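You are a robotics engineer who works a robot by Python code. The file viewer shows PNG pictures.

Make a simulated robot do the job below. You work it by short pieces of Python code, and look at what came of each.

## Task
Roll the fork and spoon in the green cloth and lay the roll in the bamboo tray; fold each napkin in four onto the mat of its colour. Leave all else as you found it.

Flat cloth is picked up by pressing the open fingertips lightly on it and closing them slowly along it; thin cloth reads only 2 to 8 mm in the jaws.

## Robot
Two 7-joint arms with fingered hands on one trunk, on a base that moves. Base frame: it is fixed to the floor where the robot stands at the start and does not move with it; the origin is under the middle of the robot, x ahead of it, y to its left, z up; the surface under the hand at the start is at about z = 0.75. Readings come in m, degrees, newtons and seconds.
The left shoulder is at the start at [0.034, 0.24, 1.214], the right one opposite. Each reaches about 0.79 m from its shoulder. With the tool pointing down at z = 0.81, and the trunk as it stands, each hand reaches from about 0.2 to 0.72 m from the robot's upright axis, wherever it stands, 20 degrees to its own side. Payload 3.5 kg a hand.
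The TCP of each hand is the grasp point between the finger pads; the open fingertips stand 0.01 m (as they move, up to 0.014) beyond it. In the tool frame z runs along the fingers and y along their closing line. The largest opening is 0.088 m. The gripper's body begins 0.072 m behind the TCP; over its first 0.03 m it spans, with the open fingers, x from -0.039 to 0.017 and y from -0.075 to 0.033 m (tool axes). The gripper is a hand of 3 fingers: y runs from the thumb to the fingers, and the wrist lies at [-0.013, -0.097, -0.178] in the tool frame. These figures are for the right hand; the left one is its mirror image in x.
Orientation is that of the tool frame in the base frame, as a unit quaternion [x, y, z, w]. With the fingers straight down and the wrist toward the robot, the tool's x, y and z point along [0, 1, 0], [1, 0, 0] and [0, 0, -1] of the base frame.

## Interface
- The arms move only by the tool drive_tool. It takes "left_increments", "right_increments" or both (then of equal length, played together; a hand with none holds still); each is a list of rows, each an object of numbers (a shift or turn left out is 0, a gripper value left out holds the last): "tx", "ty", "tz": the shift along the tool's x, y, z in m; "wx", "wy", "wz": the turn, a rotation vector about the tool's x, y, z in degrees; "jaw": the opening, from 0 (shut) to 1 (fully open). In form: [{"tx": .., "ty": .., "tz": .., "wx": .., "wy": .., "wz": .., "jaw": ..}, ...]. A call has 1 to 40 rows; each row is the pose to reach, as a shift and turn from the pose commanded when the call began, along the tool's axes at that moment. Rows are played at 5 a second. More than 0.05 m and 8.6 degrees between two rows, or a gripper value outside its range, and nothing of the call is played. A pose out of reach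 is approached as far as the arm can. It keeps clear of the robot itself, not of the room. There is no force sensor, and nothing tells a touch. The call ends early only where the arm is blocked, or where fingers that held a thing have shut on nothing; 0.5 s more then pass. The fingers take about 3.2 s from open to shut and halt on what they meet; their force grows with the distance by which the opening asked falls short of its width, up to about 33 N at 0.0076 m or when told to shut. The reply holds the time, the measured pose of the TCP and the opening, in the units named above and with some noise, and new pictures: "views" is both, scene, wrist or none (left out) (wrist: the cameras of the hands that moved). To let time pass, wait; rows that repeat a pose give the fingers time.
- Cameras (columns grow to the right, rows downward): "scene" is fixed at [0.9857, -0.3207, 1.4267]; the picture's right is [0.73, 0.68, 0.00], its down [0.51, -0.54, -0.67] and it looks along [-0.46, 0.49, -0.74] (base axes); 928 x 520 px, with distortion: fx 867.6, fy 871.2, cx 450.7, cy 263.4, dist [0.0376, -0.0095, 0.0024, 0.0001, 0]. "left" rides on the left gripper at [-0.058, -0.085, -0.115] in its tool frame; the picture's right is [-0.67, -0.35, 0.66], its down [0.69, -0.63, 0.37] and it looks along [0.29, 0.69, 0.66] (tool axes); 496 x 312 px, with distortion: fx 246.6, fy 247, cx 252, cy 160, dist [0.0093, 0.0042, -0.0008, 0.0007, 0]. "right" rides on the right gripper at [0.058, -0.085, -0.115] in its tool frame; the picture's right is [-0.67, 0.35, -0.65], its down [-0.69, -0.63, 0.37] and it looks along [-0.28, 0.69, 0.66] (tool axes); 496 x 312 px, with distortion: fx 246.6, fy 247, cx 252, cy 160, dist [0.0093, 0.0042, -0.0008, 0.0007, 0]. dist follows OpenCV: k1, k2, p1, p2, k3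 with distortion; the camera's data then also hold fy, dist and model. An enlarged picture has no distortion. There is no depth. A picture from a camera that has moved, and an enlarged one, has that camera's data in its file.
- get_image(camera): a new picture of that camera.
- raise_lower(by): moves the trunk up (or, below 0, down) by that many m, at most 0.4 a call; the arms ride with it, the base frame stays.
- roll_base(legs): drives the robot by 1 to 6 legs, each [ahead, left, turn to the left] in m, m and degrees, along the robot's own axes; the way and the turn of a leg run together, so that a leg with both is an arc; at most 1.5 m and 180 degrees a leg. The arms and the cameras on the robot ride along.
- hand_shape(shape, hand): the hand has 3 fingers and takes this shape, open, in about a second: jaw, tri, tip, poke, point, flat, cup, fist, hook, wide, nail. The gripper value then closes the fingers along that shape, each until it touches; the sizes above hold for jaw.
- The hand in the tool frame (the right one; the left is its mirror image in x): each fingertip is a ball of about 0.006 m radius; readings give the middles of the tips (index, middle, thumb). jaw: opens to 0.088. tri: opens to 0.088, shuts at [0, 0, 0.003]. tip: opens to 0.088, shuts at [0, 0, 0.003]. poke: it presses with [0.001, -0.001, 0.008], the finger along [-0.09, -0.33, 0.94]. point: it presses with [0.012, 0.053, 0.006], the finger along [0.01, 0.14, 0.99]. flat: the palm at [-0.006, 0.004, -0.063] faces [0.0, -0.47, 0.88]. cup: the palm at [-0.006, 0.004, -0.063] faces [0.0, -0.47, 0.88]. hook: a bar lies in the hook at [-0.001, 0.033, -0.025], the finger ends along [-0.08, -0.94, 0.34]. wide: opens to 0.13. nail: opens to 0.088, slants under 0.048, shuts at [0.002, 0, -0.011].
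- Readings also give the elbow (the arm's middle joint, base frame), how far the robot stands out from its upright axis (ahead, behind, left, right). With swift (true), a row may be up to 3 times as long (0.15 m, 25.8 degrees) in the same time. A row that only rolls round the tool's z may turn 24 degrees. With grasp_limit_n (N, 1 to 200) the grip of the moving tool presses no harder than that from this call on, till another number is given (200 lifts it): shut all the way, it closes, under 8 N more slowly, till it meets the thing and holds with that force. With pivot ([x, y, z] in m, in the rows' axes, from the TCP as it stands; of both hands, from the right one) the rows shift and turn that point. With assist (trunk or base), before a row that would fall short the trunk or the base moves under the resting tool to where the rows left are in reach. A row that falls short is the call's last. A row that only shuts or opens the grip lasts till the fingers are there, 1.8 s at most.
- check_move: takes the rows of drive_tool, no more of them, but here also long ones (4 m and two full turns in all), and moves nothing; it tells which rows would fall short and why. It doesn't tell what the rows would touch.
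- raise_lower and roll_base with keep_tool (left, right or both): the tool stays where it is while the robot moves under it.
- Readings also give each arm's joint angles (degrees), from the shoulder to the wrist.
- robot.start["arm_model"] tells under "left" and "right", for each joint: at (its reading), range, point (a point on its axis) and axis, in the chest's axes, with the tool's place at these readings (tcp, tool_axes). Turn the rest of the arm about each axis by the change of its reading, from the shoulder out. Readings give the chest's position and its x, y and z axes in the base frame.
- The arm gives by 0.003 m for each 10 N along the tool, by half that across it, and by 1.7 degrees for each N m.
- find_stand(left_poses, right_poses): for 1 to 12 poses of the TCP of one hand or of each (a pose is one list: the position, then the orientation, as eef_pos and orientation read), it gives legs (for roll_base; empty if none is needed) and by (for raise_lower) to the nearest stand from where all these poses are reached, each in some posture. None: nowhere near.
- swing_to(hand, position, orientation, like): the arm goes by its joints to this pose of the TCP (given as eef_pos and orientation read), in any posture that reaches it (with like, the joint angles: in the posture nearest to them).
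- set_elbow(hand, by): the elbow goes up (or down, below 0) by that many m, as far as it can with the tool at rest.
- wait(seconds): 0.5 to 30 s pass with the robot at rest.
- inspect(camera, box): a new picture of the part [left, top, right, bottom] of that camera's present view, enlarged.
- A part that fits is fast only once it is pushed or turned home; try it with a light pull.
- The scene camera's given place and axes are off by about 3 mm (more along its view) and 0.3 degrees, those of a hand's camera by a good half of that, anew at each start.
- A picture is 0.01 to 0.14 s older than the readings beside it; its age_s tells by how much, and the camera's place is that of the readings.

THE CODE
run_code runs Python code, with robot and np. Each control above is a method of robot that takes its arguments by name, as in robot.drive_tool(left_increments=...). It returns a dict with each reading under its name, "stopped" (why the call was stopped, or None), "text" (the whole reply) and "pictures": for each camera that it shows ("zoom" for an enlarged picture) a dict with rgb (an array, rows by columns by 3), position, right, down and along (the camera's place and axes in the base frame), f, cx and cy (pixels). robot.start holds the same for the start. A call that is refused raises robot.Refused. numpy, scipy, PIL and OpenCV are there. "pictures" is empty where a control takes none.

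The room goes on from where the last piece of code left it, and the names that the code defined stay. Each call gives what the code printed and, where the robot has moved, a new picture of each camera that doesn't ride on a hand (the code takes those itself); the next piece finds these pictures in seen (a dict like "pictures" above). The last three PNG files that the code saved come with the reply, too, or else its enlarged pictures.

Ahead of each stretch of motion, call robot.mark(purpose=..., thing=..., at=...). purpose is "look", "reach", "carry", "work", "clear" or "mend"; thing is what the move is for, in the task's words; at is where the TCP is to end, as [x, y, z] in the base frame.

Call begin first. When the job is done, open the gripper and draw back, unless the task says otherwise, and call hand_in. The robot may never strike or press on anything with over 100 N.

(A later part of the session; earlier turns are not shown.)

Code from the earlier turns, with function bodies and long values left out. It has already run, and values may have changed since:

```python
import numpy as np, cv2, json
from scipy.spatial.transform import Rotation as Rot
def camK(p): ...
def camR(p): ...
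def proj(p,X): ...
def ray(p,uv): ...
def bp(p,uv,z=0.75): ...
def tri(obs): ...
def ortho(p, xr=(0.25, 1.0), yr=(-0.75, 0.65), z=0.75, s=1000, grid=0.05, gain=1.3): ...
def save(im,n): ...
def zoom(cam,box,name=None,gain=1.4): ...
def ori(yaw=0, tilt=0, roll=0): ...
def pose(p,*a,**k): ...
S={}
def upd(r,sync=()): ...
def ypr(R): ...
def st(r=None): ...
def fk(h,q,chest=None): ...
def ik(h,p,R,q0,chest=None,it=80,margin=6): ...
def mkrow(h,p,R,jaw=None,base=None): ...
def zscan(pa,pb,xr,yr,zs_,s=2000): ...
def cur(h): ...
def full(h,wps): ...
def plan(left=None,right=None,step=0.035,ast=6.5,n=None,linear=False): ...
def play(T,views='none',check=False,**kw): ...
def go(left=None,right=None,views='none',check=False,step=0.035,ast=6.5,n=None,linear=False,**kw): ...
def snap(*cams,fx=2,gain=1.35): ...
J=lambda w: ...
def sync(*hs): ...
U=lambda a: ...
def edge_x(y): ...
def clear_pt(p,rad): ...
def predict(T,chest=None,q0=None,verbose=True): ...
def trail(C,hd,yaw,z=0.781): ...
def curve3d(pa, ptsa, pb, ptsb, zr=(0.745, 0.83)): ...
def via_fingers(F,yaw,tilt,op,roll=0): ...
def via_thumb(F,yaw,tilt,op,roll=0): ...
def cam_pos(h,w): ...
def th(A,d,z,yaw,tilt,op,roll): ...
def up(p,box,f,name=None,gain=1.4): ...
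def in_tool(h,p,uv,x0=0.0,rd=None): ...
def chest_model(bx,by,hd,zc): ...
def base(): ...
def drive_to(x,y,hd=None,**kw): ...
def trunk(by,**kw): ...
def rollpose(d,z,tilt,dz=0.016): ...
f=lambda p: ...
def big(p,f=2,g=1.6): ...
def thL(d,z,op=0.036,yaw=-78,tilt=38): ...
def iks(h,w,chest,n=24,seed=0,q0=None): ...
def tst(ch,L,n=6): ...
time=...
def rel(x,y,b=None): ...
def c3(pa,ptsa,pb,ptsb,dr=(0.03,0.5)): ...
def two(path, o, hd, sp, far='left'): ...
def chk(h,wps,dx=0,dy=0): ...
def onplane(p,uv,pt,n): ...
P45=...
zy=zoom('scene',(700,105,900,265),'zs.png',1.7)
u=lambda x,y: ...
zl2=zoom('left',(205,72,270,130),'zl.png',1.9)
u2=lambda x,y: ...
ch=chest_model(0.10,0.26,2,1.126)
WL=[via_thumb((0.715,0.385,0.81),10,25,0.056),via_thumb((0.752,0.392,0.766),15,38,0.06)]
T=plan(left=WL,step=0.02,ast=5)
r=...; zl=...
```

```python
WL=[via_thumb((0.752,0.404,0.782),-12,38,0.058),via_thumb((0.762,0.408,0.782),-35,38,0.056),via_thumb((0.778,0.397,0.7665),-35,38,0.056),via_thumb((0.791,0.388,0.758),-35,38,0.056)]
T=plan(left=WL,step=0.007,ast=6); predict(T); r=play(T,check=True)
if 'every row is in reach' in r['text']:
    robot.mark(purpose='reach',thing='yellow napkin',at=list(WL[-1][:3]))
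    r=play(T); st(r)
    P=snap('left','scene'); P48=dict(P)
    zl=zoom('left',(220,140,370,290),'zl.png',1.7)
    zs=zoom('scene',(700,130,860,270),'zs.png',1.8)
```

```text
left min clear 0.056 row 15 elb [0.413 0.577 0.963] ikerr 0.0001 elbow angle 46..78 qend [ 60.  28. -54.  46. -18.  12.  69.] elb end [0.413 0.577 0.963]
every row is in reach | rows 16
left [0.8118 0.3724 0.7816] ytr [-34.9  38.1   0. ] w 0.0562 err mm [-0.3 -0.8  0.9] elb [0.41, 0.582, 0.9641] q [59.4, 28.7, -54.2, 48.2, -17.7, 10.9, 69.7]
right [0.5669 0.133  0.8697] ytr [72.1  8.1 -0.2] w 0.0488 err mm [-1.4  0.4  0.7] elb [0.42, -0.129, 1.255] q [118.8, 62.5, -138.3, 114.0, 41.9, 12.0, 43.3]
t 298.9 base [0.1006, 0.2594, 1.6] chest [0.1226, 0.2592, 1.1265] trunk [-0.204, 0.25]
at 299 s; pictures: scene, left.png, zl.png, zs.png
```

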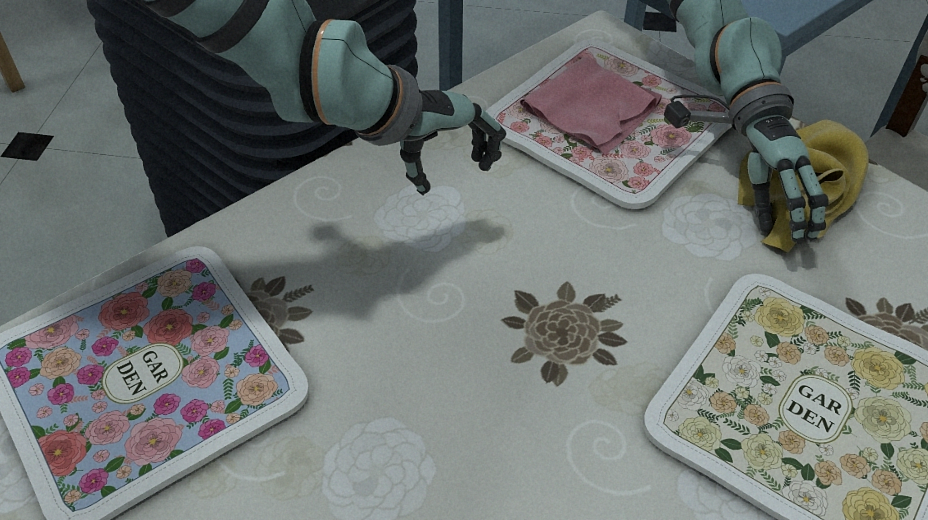

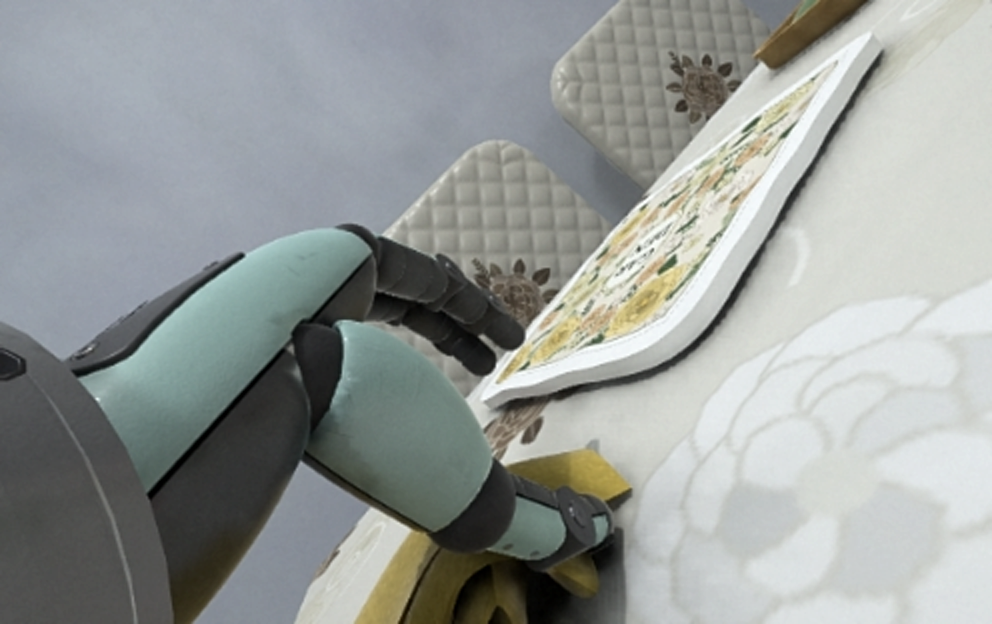

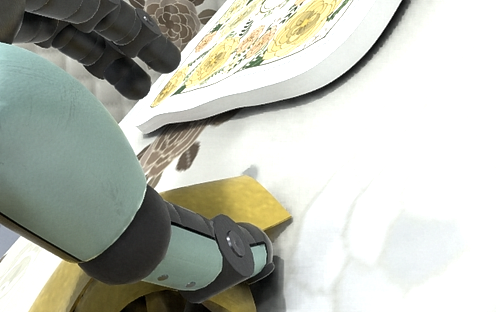

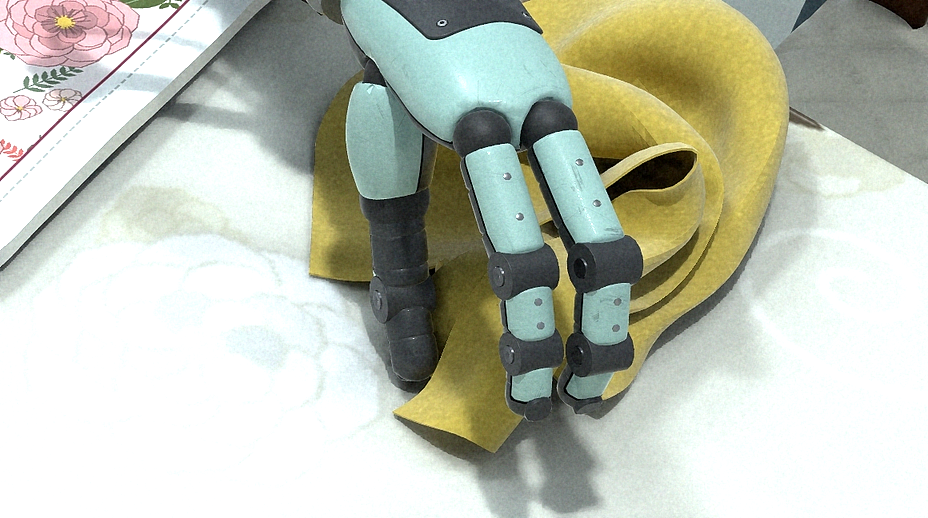

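```python
zl=zoom('left',(240,210,330,305),'zl.png',2.0)
zs2=zoom('scene',(745,190,825,265),'zs.png',2.2)
print('corner',tri([(zs,(393,413)),(P['left'],(316,244.5))]),'bend',tri([(zs,(495,452)),(P['left'],(295,224))]))
tp=np.array(S['left_eef_pos'])+Rot.from_quat(S['left_orientation']).apply(S['left_fingertips']); print(tp,proj(zs2,tp).round(0),proj(zl,tp).round(0))
```

```text
corner (array([0.7898, 0.3732, 0.7506]), [3.8341174358768444, 1.984166008777254]) bend (array([0.8194, 0.368 , 0.7572]), [9.182673868451246, 3.759738192432316])
[[0.8326 0.3522 0.8008]
 [0.8404 0.3631 0.8008]
 [0.7909 0.3873 0.7581]] [[587. 338.]
 [673. 324.]
 [368. 275.]] [[ 140. -147.]
 [ 100. -106.]
 [ 271.  154.]]
at 299 s; pictures: zl.png, zs.png
```

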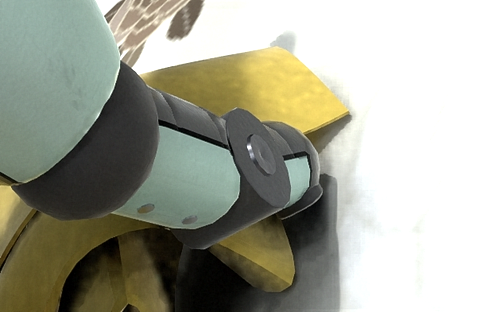

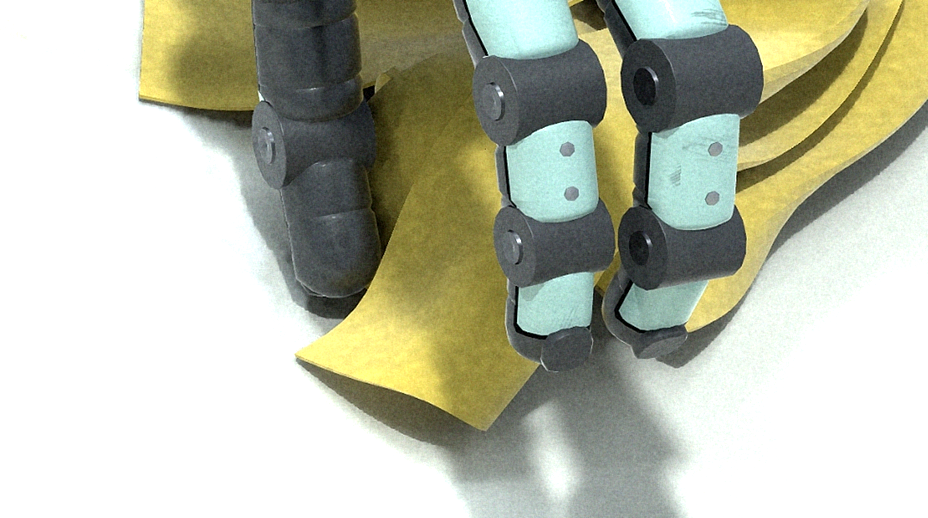

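```python
WL=[via_thumb((0.797,0.396,0.758),-10,33,0.054),via_thumb((0.802,0.396,0.760),-8,32,0.03),via_thumb((0.804,0.396,0.768),-8,32,0.0),via_thumb((0.804,0.396,0.768),-8,32,0.0),(0.80,0.39,0.82,-8,30,0,0)]
T=plan(left=WL,n=[5,5,6,3,4],step=0.012,ast=6); predict(T); r=play(T,check=True)
if 'every row is in reach' in r['text']:
    robot.mark(purpose='reach',thing='yellow napkin',at=list(WL[2][:3]))
    r=play(T,grasp_limit_n=9); st(r)
    P=snap('left','scene'); P49=dict(P)
    zs=zoom('scene',(700,90,900,270),'zs.png',1.8)
```

```text
left min clear 0.060 row 0 elb [0.409 0.582 0.959] ikerr 0.0002 elbow angle 52..73 qend [ 57.  32. -51.  73.  10. -44.  77.] elb end [0.404 0.599 0.961]
every row is in reach | rows 23
left [0.7991 0.3895 0.8216] ytr [-8.2 30.3 -0.1] w 0.0 err mm [-0.9 -0.5  1.6] elb [0.4, 0.602, 0.962] q [56.9, 32.0, -50.5, 74.2, 10.4, -44.8, 76.8]
right [0.5668 0.133  0.8697] ytr [72.   8.1 -0.2] w 0.0488 err mm [-1.5  0.4  0.7] elb [0.42, -0.129, 1.255] q [118.9, 62.5, -138.3, 114.0, 41.9, 12.0, 43.3]
t 304.8 base [0.1006, 0.2594, 1.6] chest [0.1225, 0.2591, 1.1263] trunk [-0.204, 0.25]
at 305 s; pictures: scene, left.png, zs.png
```

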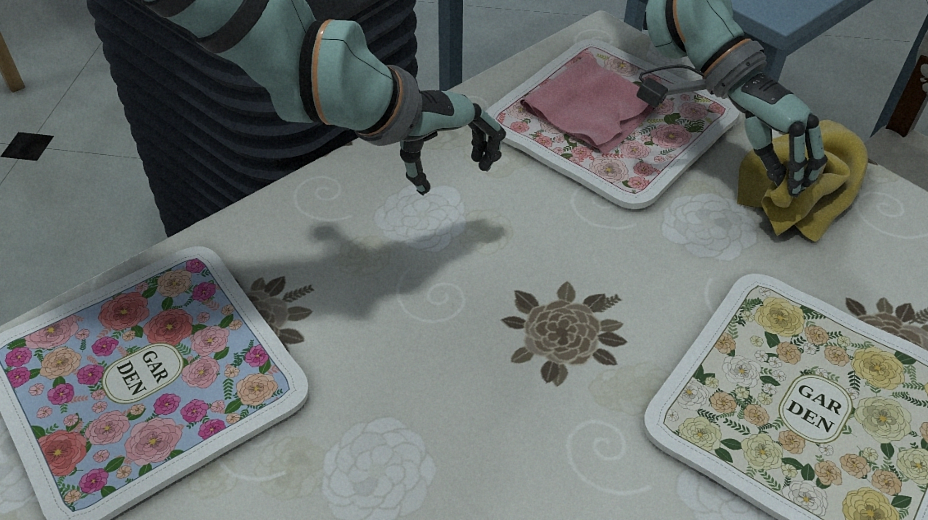

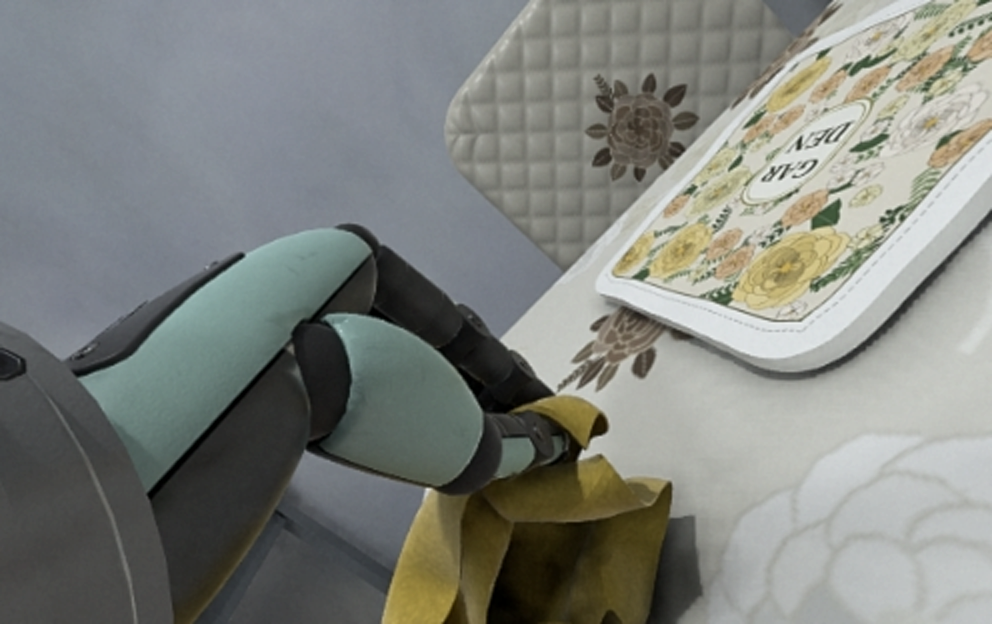

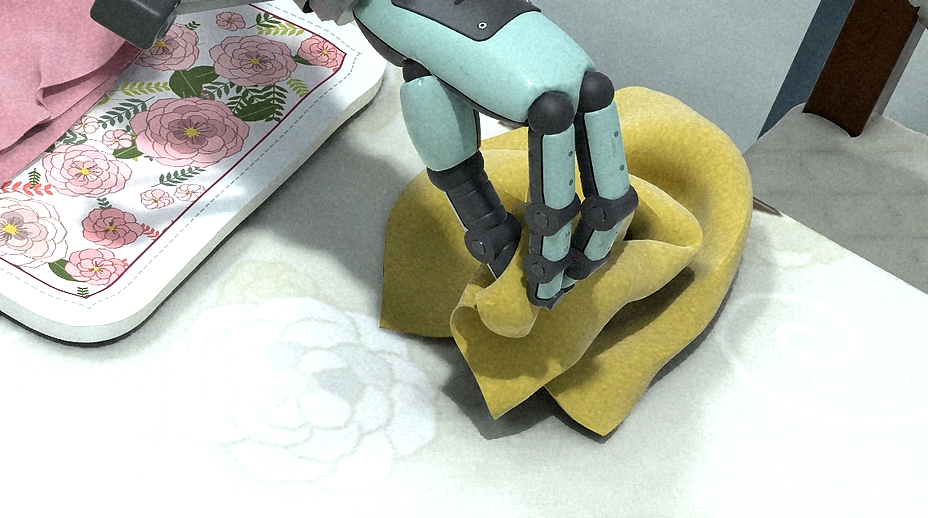

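```python
WL=[(0.785,0.39,0.96,-15,22,0,0),(0.745,0.34,1.075,-35,12,0,0),(0.64,0.26,1.09,-70,0,0,0)]
WR=[(0.555,0.08,0.88,68,8,0),(0.535,0.02,0.885,62,8,0),(0.52,-0.01,0.89,58,10,0)]
T=plan(left=WL,right=WR,step=0.022,ast=5); predict(T); r=play(T,check=True)
if 'every row is in reach' in r['text']:
    robot.mark(purpose='carry',thing='yellow napkin',at=list(WL[-1][:3]))
    r=play(T); st(r); time.sleep(2)
    P=snap('right','left','scene'); P50=dict(P)
    zl=zoom('left',(220,150,330,260),'zl.png',2.0)
```

```text
left min clear 0.144 row 0 elb [0.409 0.606 0.973] ikerr 0.0000 elbow angle 76..87 qend [ 96.  39. -50.  82. 121. -90.  19.] elb end [0.468 0.575 1.16 ]
right min clear 0.228 row 0 elb [ 0.422 -0.132  1.255] ikerr 0.0003 elbow angle 114..124 qend [ 119.   99. -141.  124.  -27.   15.   97.] elb end [ 0.279 -0.248  1.23 ]
every row is in reach | rows 21
left [0.6392 0.26   1.0907] ytr [-69.9   0.    0.2] w 0.0 err mm [-0.8  0.   0.7] elb [0.464, 0.576, 1.161] q [95.6, 38.8, -49.9, 82.6, 120.6, -90.7, 19.4]
right [ 0.5189 -0.0101  0.8905] ytr [58.1  9.9 -0.3] w 0.0488 err mm [-1.1 -0.1  0.5] elb [0.277, -0.243, 1.239] q [125.5, 97.6, -148.4, 124.0, -20.1, 14.2, 90.6]
t 310.3 base [0.1006, 0.2594, 1.6] chest [0.1223, 0.2583, 1.126] trunk [-0.204, 0.25]
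at 313 s; pictures: scene, right.png, left.png, zl.png
```

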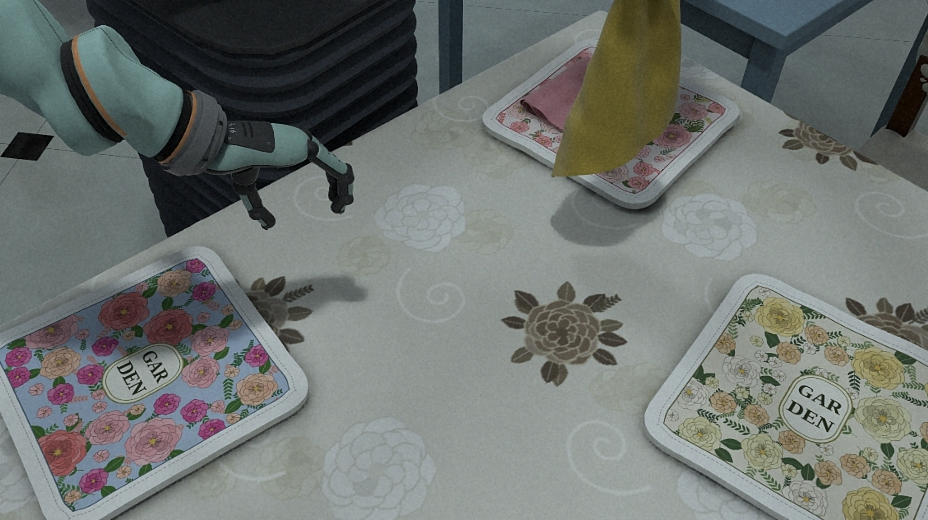

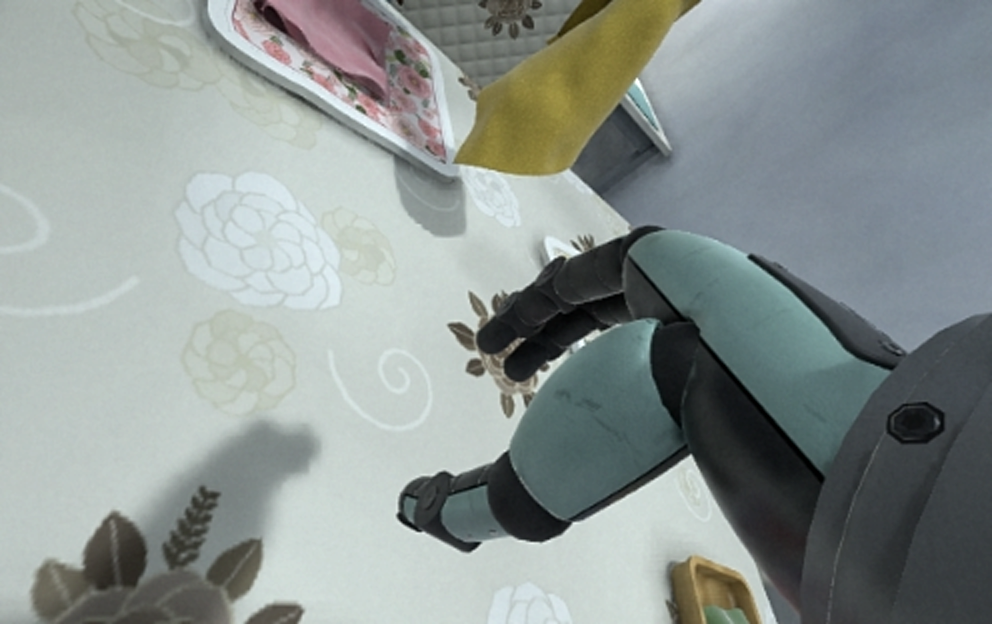

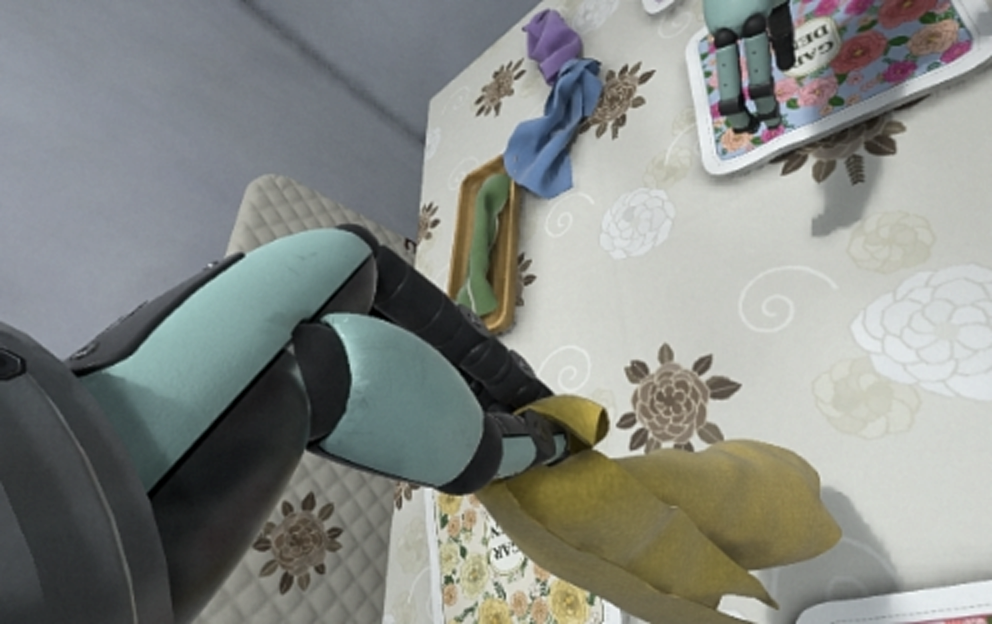

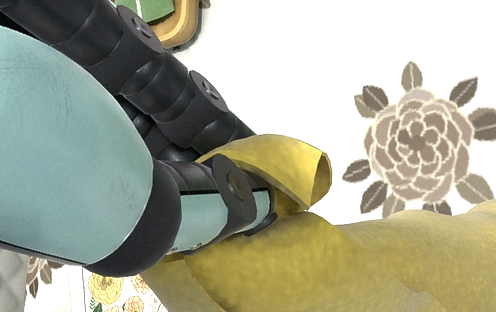

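```python
print('tip',tri([(P['scene'],(553,177)),(P['right'],(453/2,162/2))]))
robot.mark(purpose='carry',thing='yellow napkin',at=[0.48,0.04,1.09])
r=drive_to(-0.055,0.11,-6); st(r); time.sleep(2.5)
P=snap('right','left','scene'); P51=dict(P)
```

```text
tip (array([0.6053, 0.2405, 0.8155]), [0.2331589146189318, 0.16262395905896923])
left [0.4779 0.035  1.0918] ytr [-77.7  -0.1   0.2] w 0.0 err mm [0. 0. 0.] elb [0.35, 0.373, 1.161] q [95.6, 38.8, -49.9, 82.7, 120.5, -90.6, 19.6]
right [ 0.3225 -0.2157  0.8907] ytr [50.2 10.2 -0.1] w 0.0488 err mm [0. 0. 0.] elb [0.052, -0.414, 1.238] q [125.1, 97.9, -148.0, 124.0, -20.3, 14.4, 90.7]
t 315.1 base [-0.0545, 0.1052, -6.4] chest [-0.0339, 0.1036, 1.126] trunk [-0.204, 0.25]
at 319 s; pictures: scene, right.png, left.png
```

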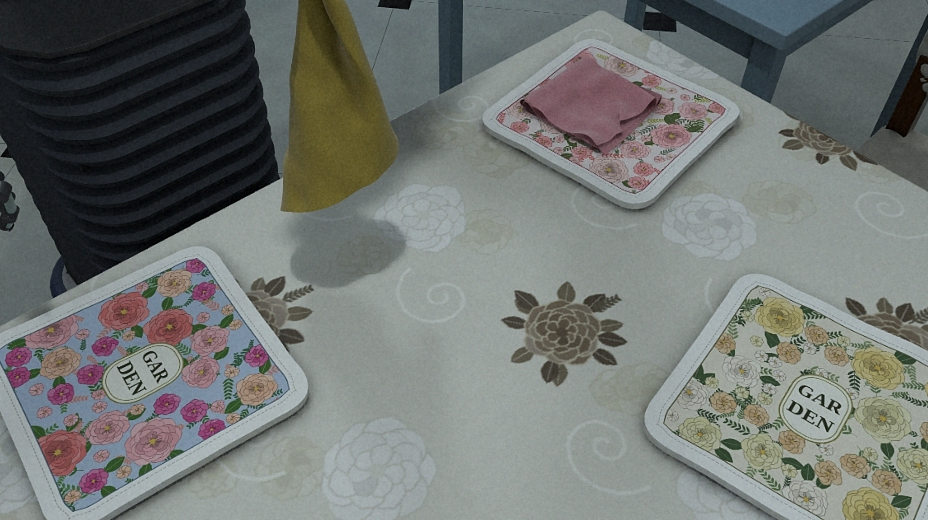

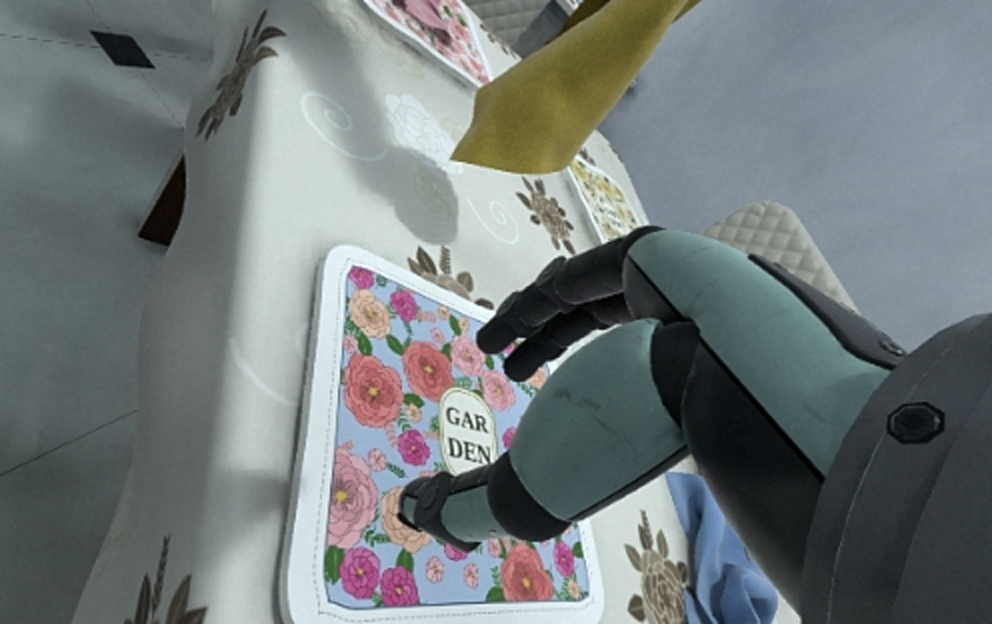

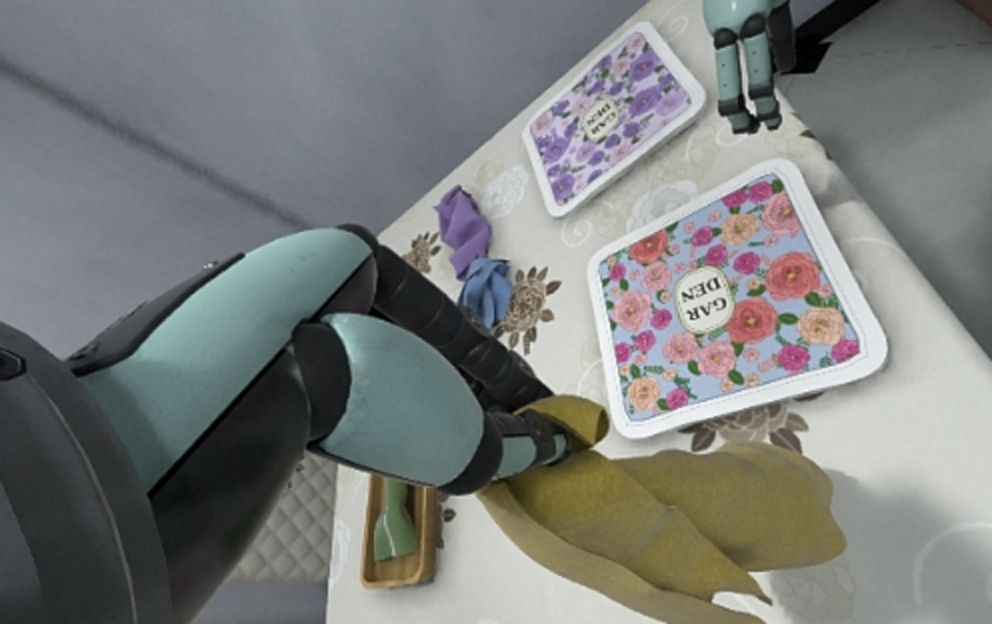

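```python
zs=zoom('scene',(250,80,430,230),'zs.png',2.0)
zr=zoom('right',(205,0,340,100),'zr.png',1.8)
print(S['time_s'])
```

```text
315.1
at 319 s; pictures: zs.png, zr.png
```

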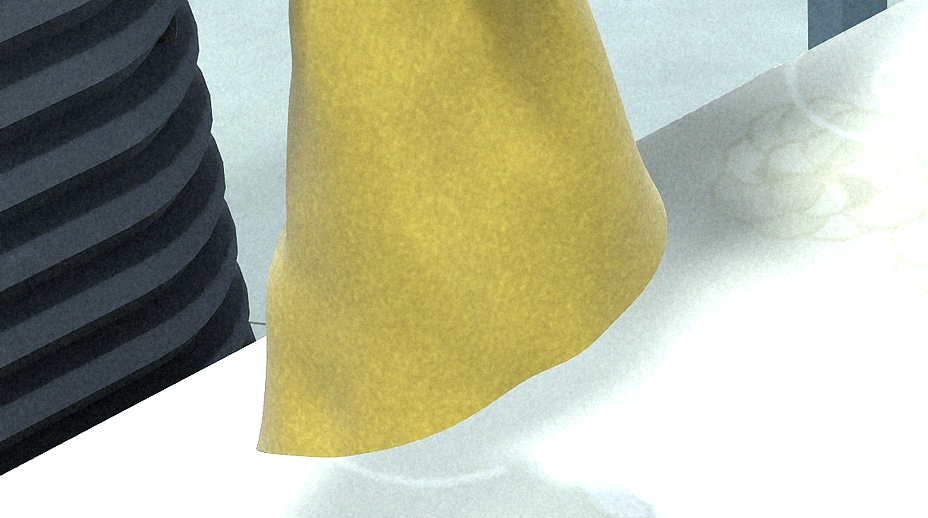

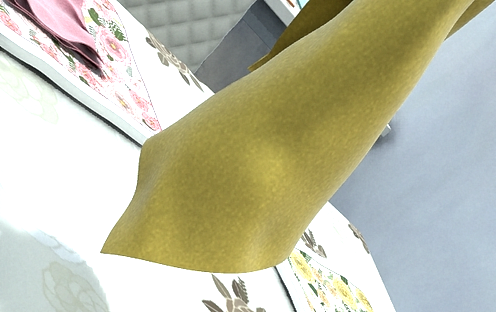

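```python
D,e=tri([(zs,(256,450)),(zr,(100,252))]); print(D,e)
print('edge a'); c3(zs,[(300,456),(350,456),(420,440),(480,410),(530,378),(580,352)],zr,[(100,252),(150,262),(200,270),(240,273),(275,266),(295,248),(320,210)],dr=(0.5,1.1))
print('edge b'); c3(zs,[(263,410),(267,350),(268,290),(275,255)],zr,[(100,252),(120,220),(134,195),(139,160),(148,137),(180,118),(230,85)],dr=(0.5,1.1))
print(proj(P['left'],D)*2)
```

```text
[0.4376 0.0153 0.818 ] [3.9174866609924033, 2.460851700883843]
edge a
[300 456] [ 0.4934 -0.0067  0.8675] 0.1
[350 456] [0.5061 0.0003 0.8712] 0.2
[420 440] [0.52   0.0132 0.8771] 0.2
[480 410] [0.5298 0.0264 0.885 ] 0.2
[530 378] [0.5371 0.038  0.8931] 0.7
[580 352] [0.5422 0.0513 0.8965] 17.9
edge b
[263 410] [0.4371 0.0199 0.8288] 0.1
[267 350] [0.4357 0.026  0.8471] 0.3
[268 290] [0.4296 0.0339 0.8608] 0.1
[275 255] [0.4291 0.0386 0.8705] 0.3
[827.6701 453.7388]
at 319 s; pictures: none, as the robot has not moved
```

```python
zl=zoom('left',(300,200,440,312),'zl.png',2.0)
print(proj(zl,D))
pl=np.array([(832,480),(818,465),(800,453),(760,444),(720,446),(690,455),(660,449),(620,460)])/2
c3(zs,[(300,456),(350,456),(420,440),(480,410),(530,378),(580,352)],P['left'],pl,dr=(0.5,1.1));
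c3(zr,[(150,262),(200,270),(240,273),(275,266)],P['left'],pl,dr=(0.2,0.6));
```

```text
[369.7998  74.5362]
[300 456] [ 0.4888 -0.0037  0.8623] 0.0
[350 456] [ 0.5217 -0.0102  0.8892] 0.1
[420 440] [ 0.5438 -0.0038  0.9051] 4.9
[480 410] [0.5514 0.0099 0.9108] 17.2
[530 378] [0.5577 0.0216 0.9176] 28.2
[580 352] [0.5648 0.0323 0.9235] 39.6
[150 262] [0.4555 0.0076 0.8324] 0.1
[200 270] [ 0.4727 -0.0012  0.8474] 0.0
[240 273] [ 0.4885 -0.0047  0.8591] 0.1
[275 266] [ 0.5028 -0.0029  0.8713] 0.2
at 319 s; pictures: zl.png
```

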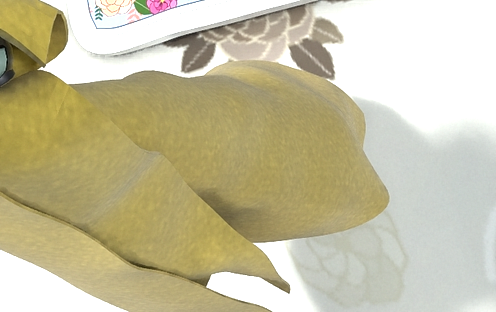

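```python
def sw_sim(h,q1,n=8):
    q0=np.array(S[h+'_joint angles'])
    for t in np.linspace(0,1,n):
        p,R,pts,_=fk(h,q0+(np.array(q1)-q0)*t); print(round(t,2),p.round(3),'elb',pts[3].round(3),'wr',pts[5].round(3),'cam',(p+R@np.array([0.058 if h=='right' else -0.058,-0.085,-0.115])).round(3))
w=(0.485,-0.035,0.895,-35,0,85)
print(ori(*w[3:]).as_matrix().round(2))
for q0 in ([10,15,-20,110,0,-40,20],[10,15,-20,110,-60,40,60],[20,20,-30,110,60,-40,-60]):
    q,e=ik('right',w[:3],ori(*w[3:]),q0); print(q.round(0),e,fk('right',q)[2][3].round(3))
o=iks('right',w,None,30); 
for a in o[:6]: print(a)
T=plan(left=[(0.52,0.08,1.13,14,8,0,0)],step=0.02,ast=5); predict(T); r=play(T,check=True)
```

```text
[[ 0.05  0.82  0.57]
 [ 0.07 -0.57  0.82]
 [ 1.   -0.   -0.09]]
[ 13.  -4.  -2. 109.  45. -37.  59.] 2.3474558205413908e-05 [ 0.027 -0.118  0.821]
[ 21.  28. -27. 109.  -6. -27. 135.] 1.3540518826167107e-05 [ 0.059 -0.27   0.857]
[ 13. -14.   6. 109.  52. -45.  47.] 1.6601419430113304e-05 [ 0.03  -0.069  0.829]
(np.float64(35.03830486866313), array([ 19.,  25., -25., 109.,  -1., -26., 127.]), array([ 0.053, -0.258,  0.85 ]))
(np.float64(35.03492095494781), array([ 19.,  25., -25., 109.,  -0., -26., 127.]), array([ 0.053, -0.258,  0.849]))
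(np.float64(33.96840535481678), array([ 40.,  49., -57., 110., 128.,  44.,  -9.]), array([ 0.127, -0.347,  0.947]))
(np.float64(33.49180367451032), array([ 72.,  56., -99., 111., 118.,  69.,  13.]), array([ 0.21 , -0.344,  1.06 ]))
(np.float64(33.469448102289036), array([ 59.,  56., -82., 111., 120.,  59.,   6.]), array([ 0.179, -0.355,  1.018]))
(np.float64(33.45979724669252), array([ 64.,  56., -88., 111., 119.,  63.,   9.]), array([ 0.191, -0.352,  1.034]))
left min clear 0.348 row 0 elb [0.35  0.376 1.164] ikerr 0.0000 elbow angle 84..96 qend [ 121.   40.  -81.   88.  108. -114.  130.] elb end [0.323 0.34  1.276]
every row is in reach | rows 19
at 319 s; pictures: scene
```

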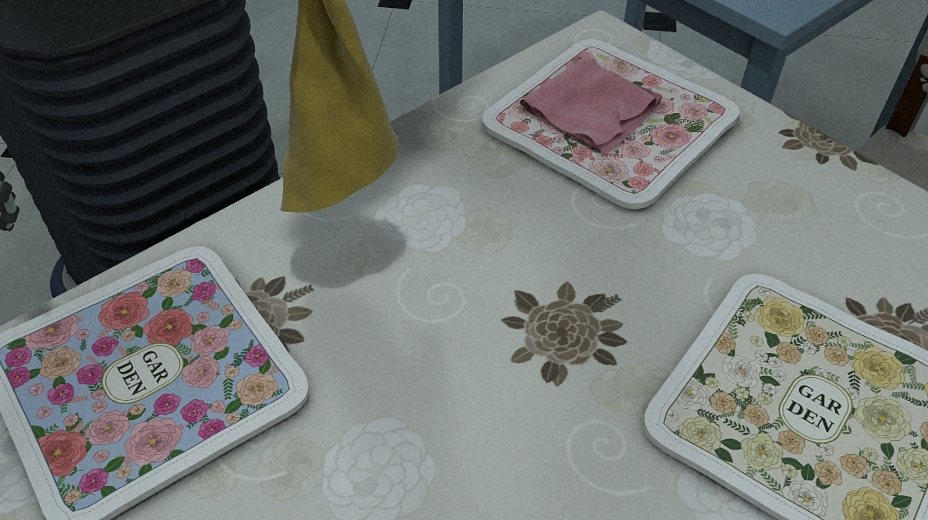

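```python
sw_sim('right',[21,28,-27,109,-6,-27,135])
T2=plan(right=[w+(J(0.04),)],step=0.02,ast=6); predict(T2); r=play(T2,check=True)
```

```text
0.0 [ 0.322 -0.216  0.892] elb [ 0.053 -0.417  1.236] wr [ 0.25  -0.321  1.05 ] cam [ 0.21  -0.259  0.99 ]
0.14 [ 0.354 -0.169  0.881] elb [ 0.109 -0.405  1.225] wr [ 0.287 -0.279  1.037] cam [ 0.245 -0.217  0.979]
0.29 [ 0.374 -0.094  0.867] elb [ 0.157 -0.391  1.185] wr [ 0.311 -0.223  1.01 ] cam [ 0.267 -0.155  0.96 ]
0.43 [ 0.381 -0.009  0.865] elb [ 0.188 -0.375  1.123] wr [ 0.32  -0.163  0.981] cam [ 0.276 -0.085  0.948]
0.57 [0.39  0.06  0.883] elb [ 0.194 -0.356  1.05 ] wr [ 0.319 -0.114  0.96 ] cam [ 0.283 -0.026  0.954]
0.71 [0.415 0.088 0.914] elb [ 0.172 -0.333  0.974] wr [ 0.317 -0.086  0.947] cam [0.299 0.004 0.972]
0.86 [0.456 0.057 0.929] elb [ 0.126 -0.304  0.907] wr [ 0.316 -0.09   0.932] cam [ 0.329 -0.011  0.984]
1.0 [ 0.488 -0.037  0.9  ] elb [ 0.061 -0.269  0.857] wr [ 0.306 -0.126  0.901] cam [ 0.355 -0.076  0.966]
right min clear 0.094 row 18 elb [ 0.075 -0.298  0.877] ikerr 0.0001 elbow angle 109..123 qend [ 25.  35. -34. 109. -17. -30. 155.] elb end [ 0.075 -0.298  0.877]
every row is in reach | rows 19
at 319 s; pictures: scene
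```

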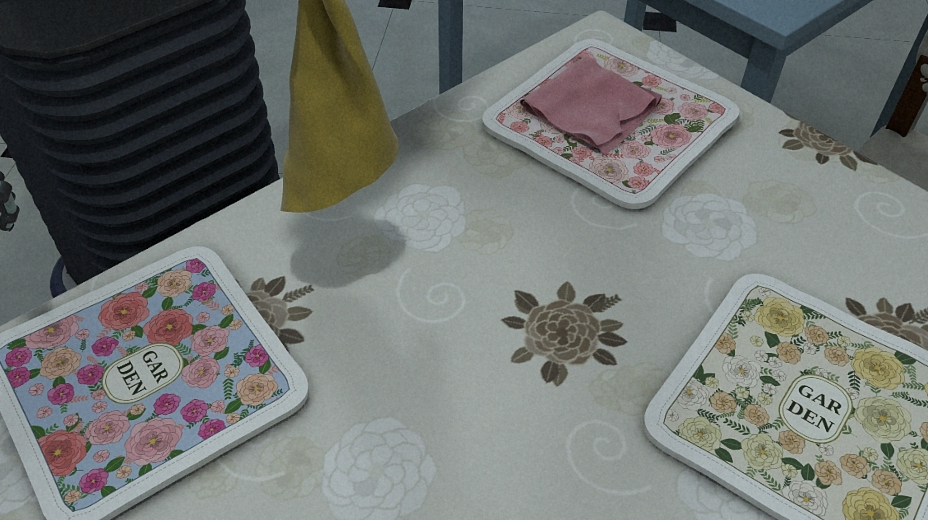

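```python
WL=[(0.52,0.08,1.13,14,6,0,0)]; WR=[(0.49,-0.03,0.888,-35,0,82,J(0.04))]
T=plan(left=WL,right=WR,step=0.02,ast=5); predict(T); r=play(T,check=True)
if 'every row is in reach' in r['text']:
    robot.mark(purpose='reach',thing='yellow napkin',at=list(WR[-1][:3]))
    r=play(T); st(r); time.sleep(3)
    P=snap('right','left','scene'); P52=dict(P)
```

```text
left min clear 0.348 row 0 elb [0.35  0.375 1.163] ikerr 0.0000 elbow angle 84..95 qend [ 121.   40.  -81.   87.  110. -113.  128.] elb end [0.323 0.339 1.277]
right min clear 0.096 row 21 elb [ 0.097 -0.314  0.898] ikerr 0.0002 elbow angle 109..123 qend [ 30.  39. -41. 109. -18. -36. 164.] elb end [ 0.097 -0.314  0.898]
every row is in reach | rows 22
left [0.5216 0.0822 1.129 ] ytr [13.9  6.1  0.2] w 0.0 err mm [ 1.6  2.2 -1. ] elb [0.321, 0.342, 1.279] q [121.7, 40.1, -81.6, 86.9, 110.1, -113.5, 128.2]
right [ 0.4912 -0.0281  0.8881] ytr [-34.4   0.5  81.5] w 0.0397 err mm [1.2 1.9 0.1] elb [0.078, -0.29, 0.877] q [25.2, 33.6, -33.9, 109.1, -9.5, -32.4, 146.7]
t 324.1 base [-0.0544, 0.1053, -6.4] chest [-0.0322, 0.1055, 1.126] trunk [-0.204, 0.25]
at 326 s; pictures: scene, right.png, left.png
```

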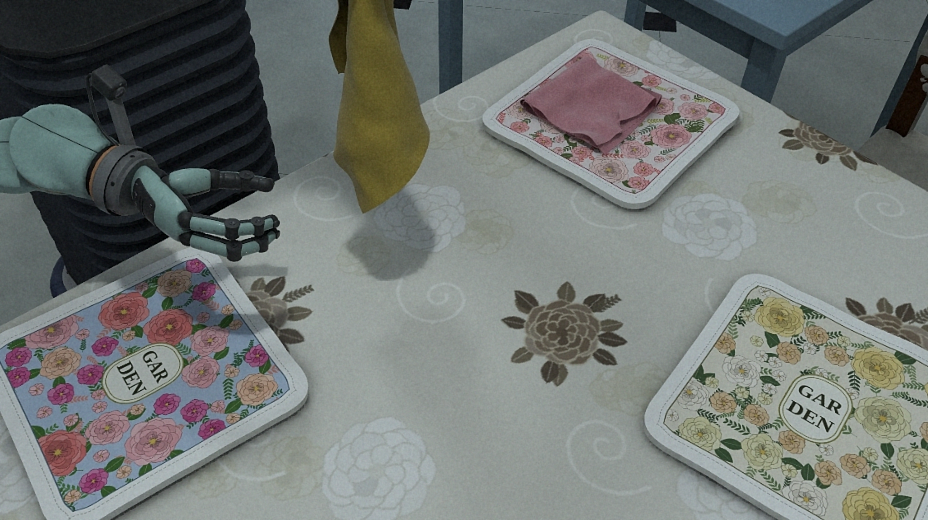

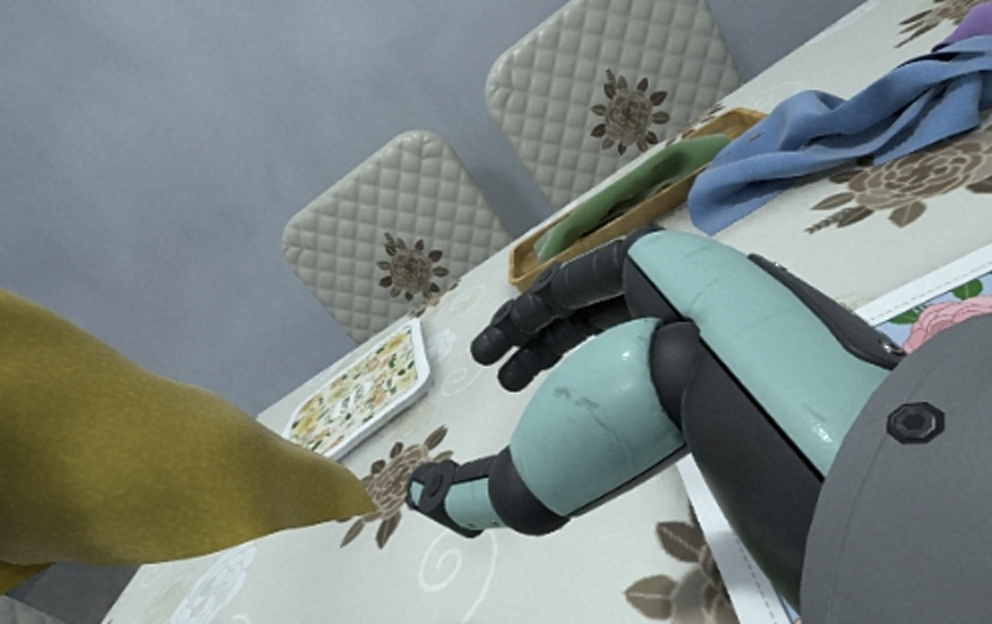

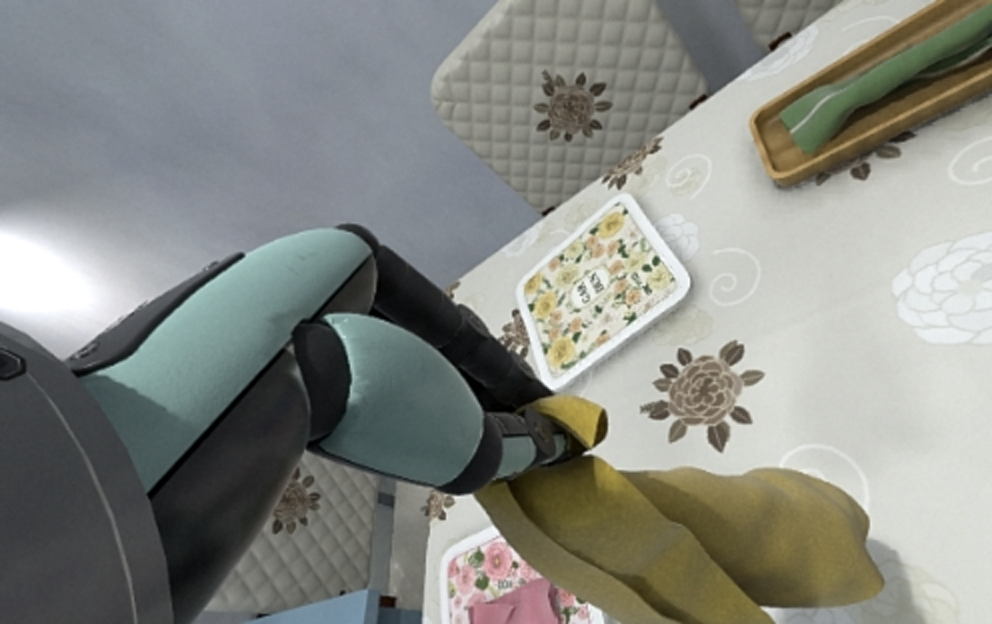

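```python
zs=zoom('scene',(290,90,470,230),'zs.png',2.0)
zr=zoom('right',(40,160,220,300),'zr.png',2.0)
P=snap('right','scene')
D,e=tri([(P['scene'],(363,213)),(P['right'],(377/2,511/2))]); print(D,e)
save(np.clip(zs['rgb']*2.0,0,255).astype(np.uint8),'zs.png');save(np.clip(zr['rgb']*2.0,0,255).astype(np.uint8),'zr.png')
```

```text
[0.5306 0.0452 0.8547] [0.6566649852536145, 0.7571324142364766]
at 326 s; pictures: right.png, zs.png, zr.png
```

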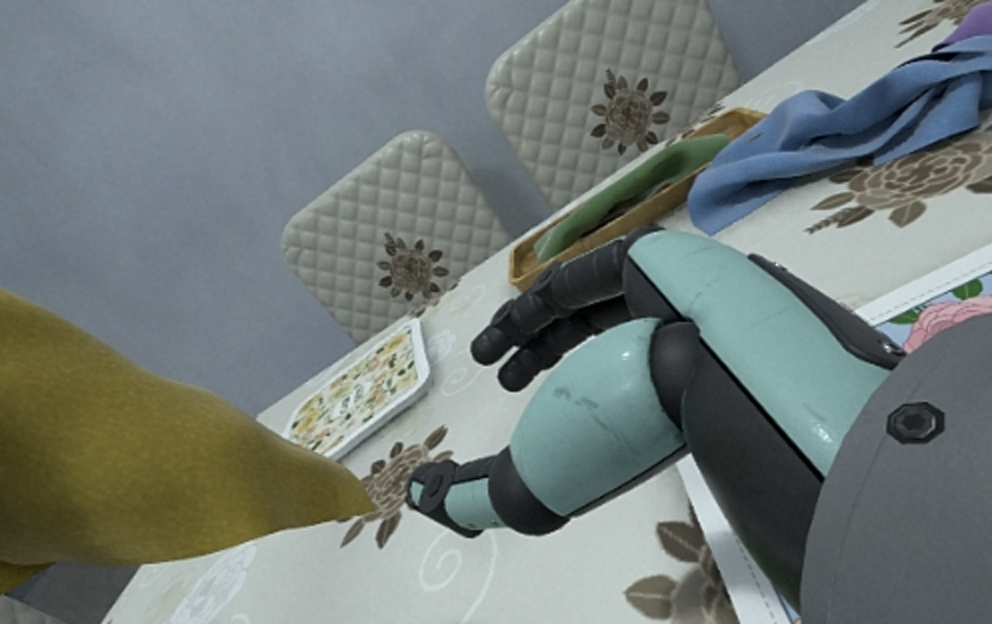

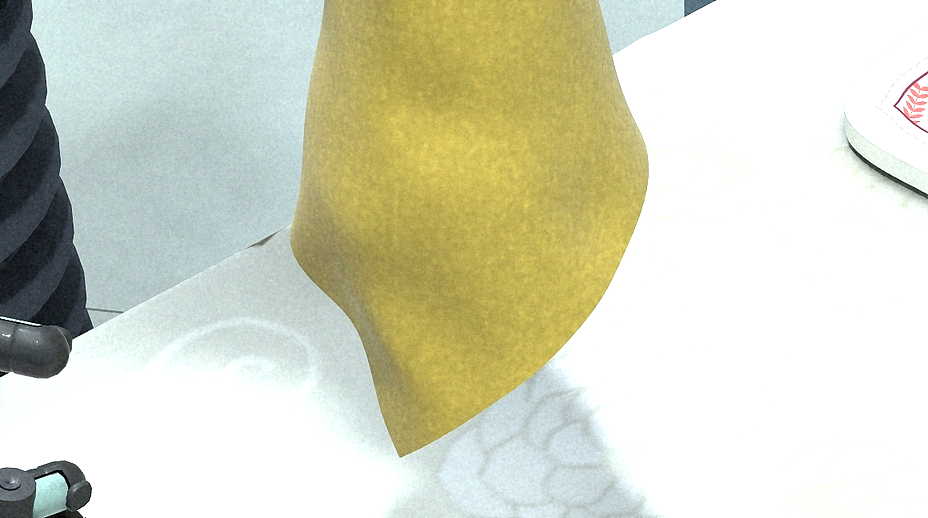

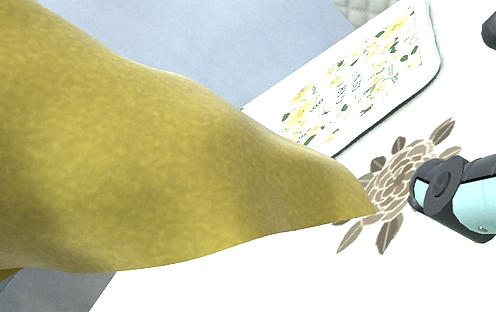

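```python
print(tri([(zs,(400,457)),(zr,(375,214))]))
print('b'); Eb=c3(zs,[(385,420),(372,375),(355,320),(320,288)],zr,[(375,214),(330,224),(275,232),(230,247),(180,262),(120,271),(60,270)],dr=(0.5,1.1))
print('a'); Ea=c3(zs,[(440,436),(480,410),(530,377),(575,335)],zr,[(375,214),(362,188),(345,167),(310,150),(275,133),(240,110),(200,85)],dr=(0.5,1.1))
a=Ea[1]-D; a/=np.linalg.norm(a); b=Eb[1]-D; b/=np.linalg.norm(b); n=np.cross(a,b); n/=np.linalg.norm(n); print(a,b,n,np.degrees(np.arccos(a@b)),np.degrees(np.arctan2(n[1],n[0])))
```

```text
(array([0.5304, 0.0455, 0.8545]), [4.737469409975046, 3.2917472627649955])
b
[385 420] [0.524  0.0462 0.8613] 0.4
[372 375] [0.5166 0.0496 0.8696] 0.4
[355 320] [0.5081 0.0529 0.8807] 0.3
[320 288] [0.4993 0.05   0.8879] 0.1
a
[440 436] [0.5419 0.0487 0.8658] 0.2
[480 410] [0.5503 0.0552 0.8757] 0.0
[530 377] [0.5585 0.0649 0.8855] 0.5
[575 335] [0.5661 0.0735 0.8983] 0.3
[0.6469 0.3277 0.6886] [-0.6679  0.2109  0.7137] [ 0.0894 -0.9293  0.3583] 82.61435453957222 -84.50400405515921
at 326 s; pictures: none, as the robot has not moved
```

```python
bis=(a+b)/np.linalg.norm(a+b); G=D+0.027*bis; Rr=ori(-68,0,88); zt_=Rr.apply([0,0,1])
WR=[(*(G-0.05*zt_),-62,0,87,J(0.04)),(*G,-68,0,88,J(0.034))]
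T=plan(right=WR,step=0.012,ast=5); predict(T); r=play(T,check=True)
if 'every row is in reach' in r['text']:
    robot.mark(purpose='reach',thing='yellow napkin',at=list(G))
    r=play(T); st(r)
    P=snap('right','scene'); P53=dict(P)
    zs=zoom('scene',(290,110,470,250),'zs.png',2.0)
```

```text
right min clear 0.075 row 8 elb [ 0.038 -0.039  0.839] ikerr 0.0064 elbow angle 87..109 qend [ 21. -17. -21.  87. -69. -45. 166.] elb end [ 0.066 -0.04   0.845]
right hand would fall short: row 9, 10, 11 (row 9: the arm would meet the robot's body; short by 0.004 m and 1.0 degrees; another posture of the arm reaches the last pose; with assist the robot looks for a place from which the rows are in reach) | rows 11
at 326 s; pictures: scene
```

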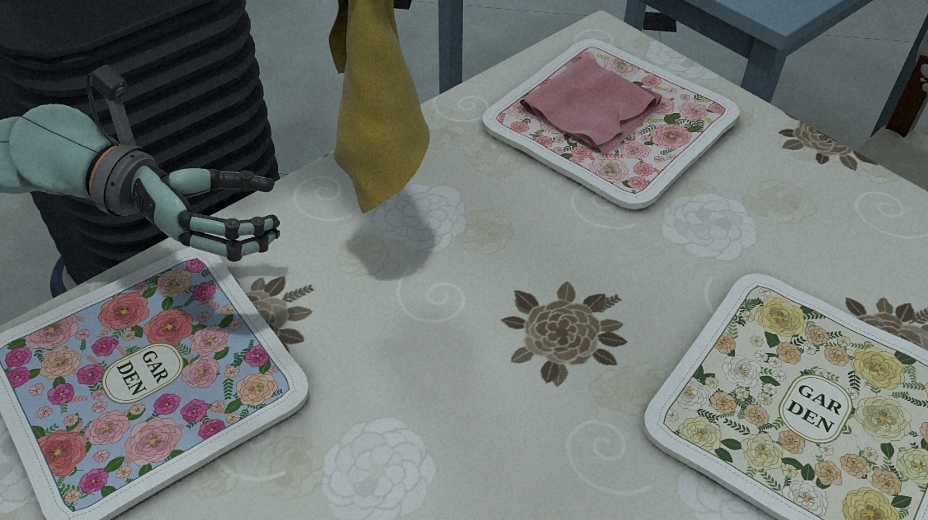

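```python
Rr=ori(-54,0,88); zt_=Rr.apply([0,0,1]); yt_=Rr.apply([0,1,0])
WR=[(*(G-0.05*zt_-0.006*yt_),-50,0,87,J(0.042)),(*(G-0.003*yt_),-54,0,88,J(0.038))]
T=plan(right=WR,step=0.012,ast=5); predict(T); r=play(T,check=True)
if 'every row is in reach' in r['text']:
    robot.mark(purpose='reach',thing='yellow napkin',at=list(G))
    r=play(T); st(r)
    P=snap('right','scene'); P53=dict(P)
    zs=zoom('scene',(290,110,470,250),'zs.png',2.0)
```

```text
right min clear 0.069 row 10 elb [ 0.078 -0.106  0.833] ikerr 0.0000 elbow angle 91..109 qend [ 23.  -4. -27.  91. -52. -39. 160.] elb end [ 0.078 -0.106  0.833]
every row is in reach | rows 11
left [0.5217 0.083  1.1292] ytr [13.8  6.1  0.2] w 0.0 err mm [ 1.7  3.  -0.8] elb [0.321, 0.342, 1.279] q [121.7, 40.1, -81.6, 86.9, 110.1, -113.5, 128.1]
right [0.5294 0.0583 0.8791] ytr [-51.4   2.5  87.9] w 0.0381 err mm [ 1.   1.  -0.8] elb [0.084, -0.118, 0.835] q [24.7, -0.7, -30.2, 91.4, -50.1, -42.1, 163.8]
t 328.9 base [-0.0544, 0.1053, -6.4] chest [-0.0321, 0.1064, 1.1259] trunk [-0.204, 0.25]
at 329 s; pictures: scene, right.png, zs.png
```

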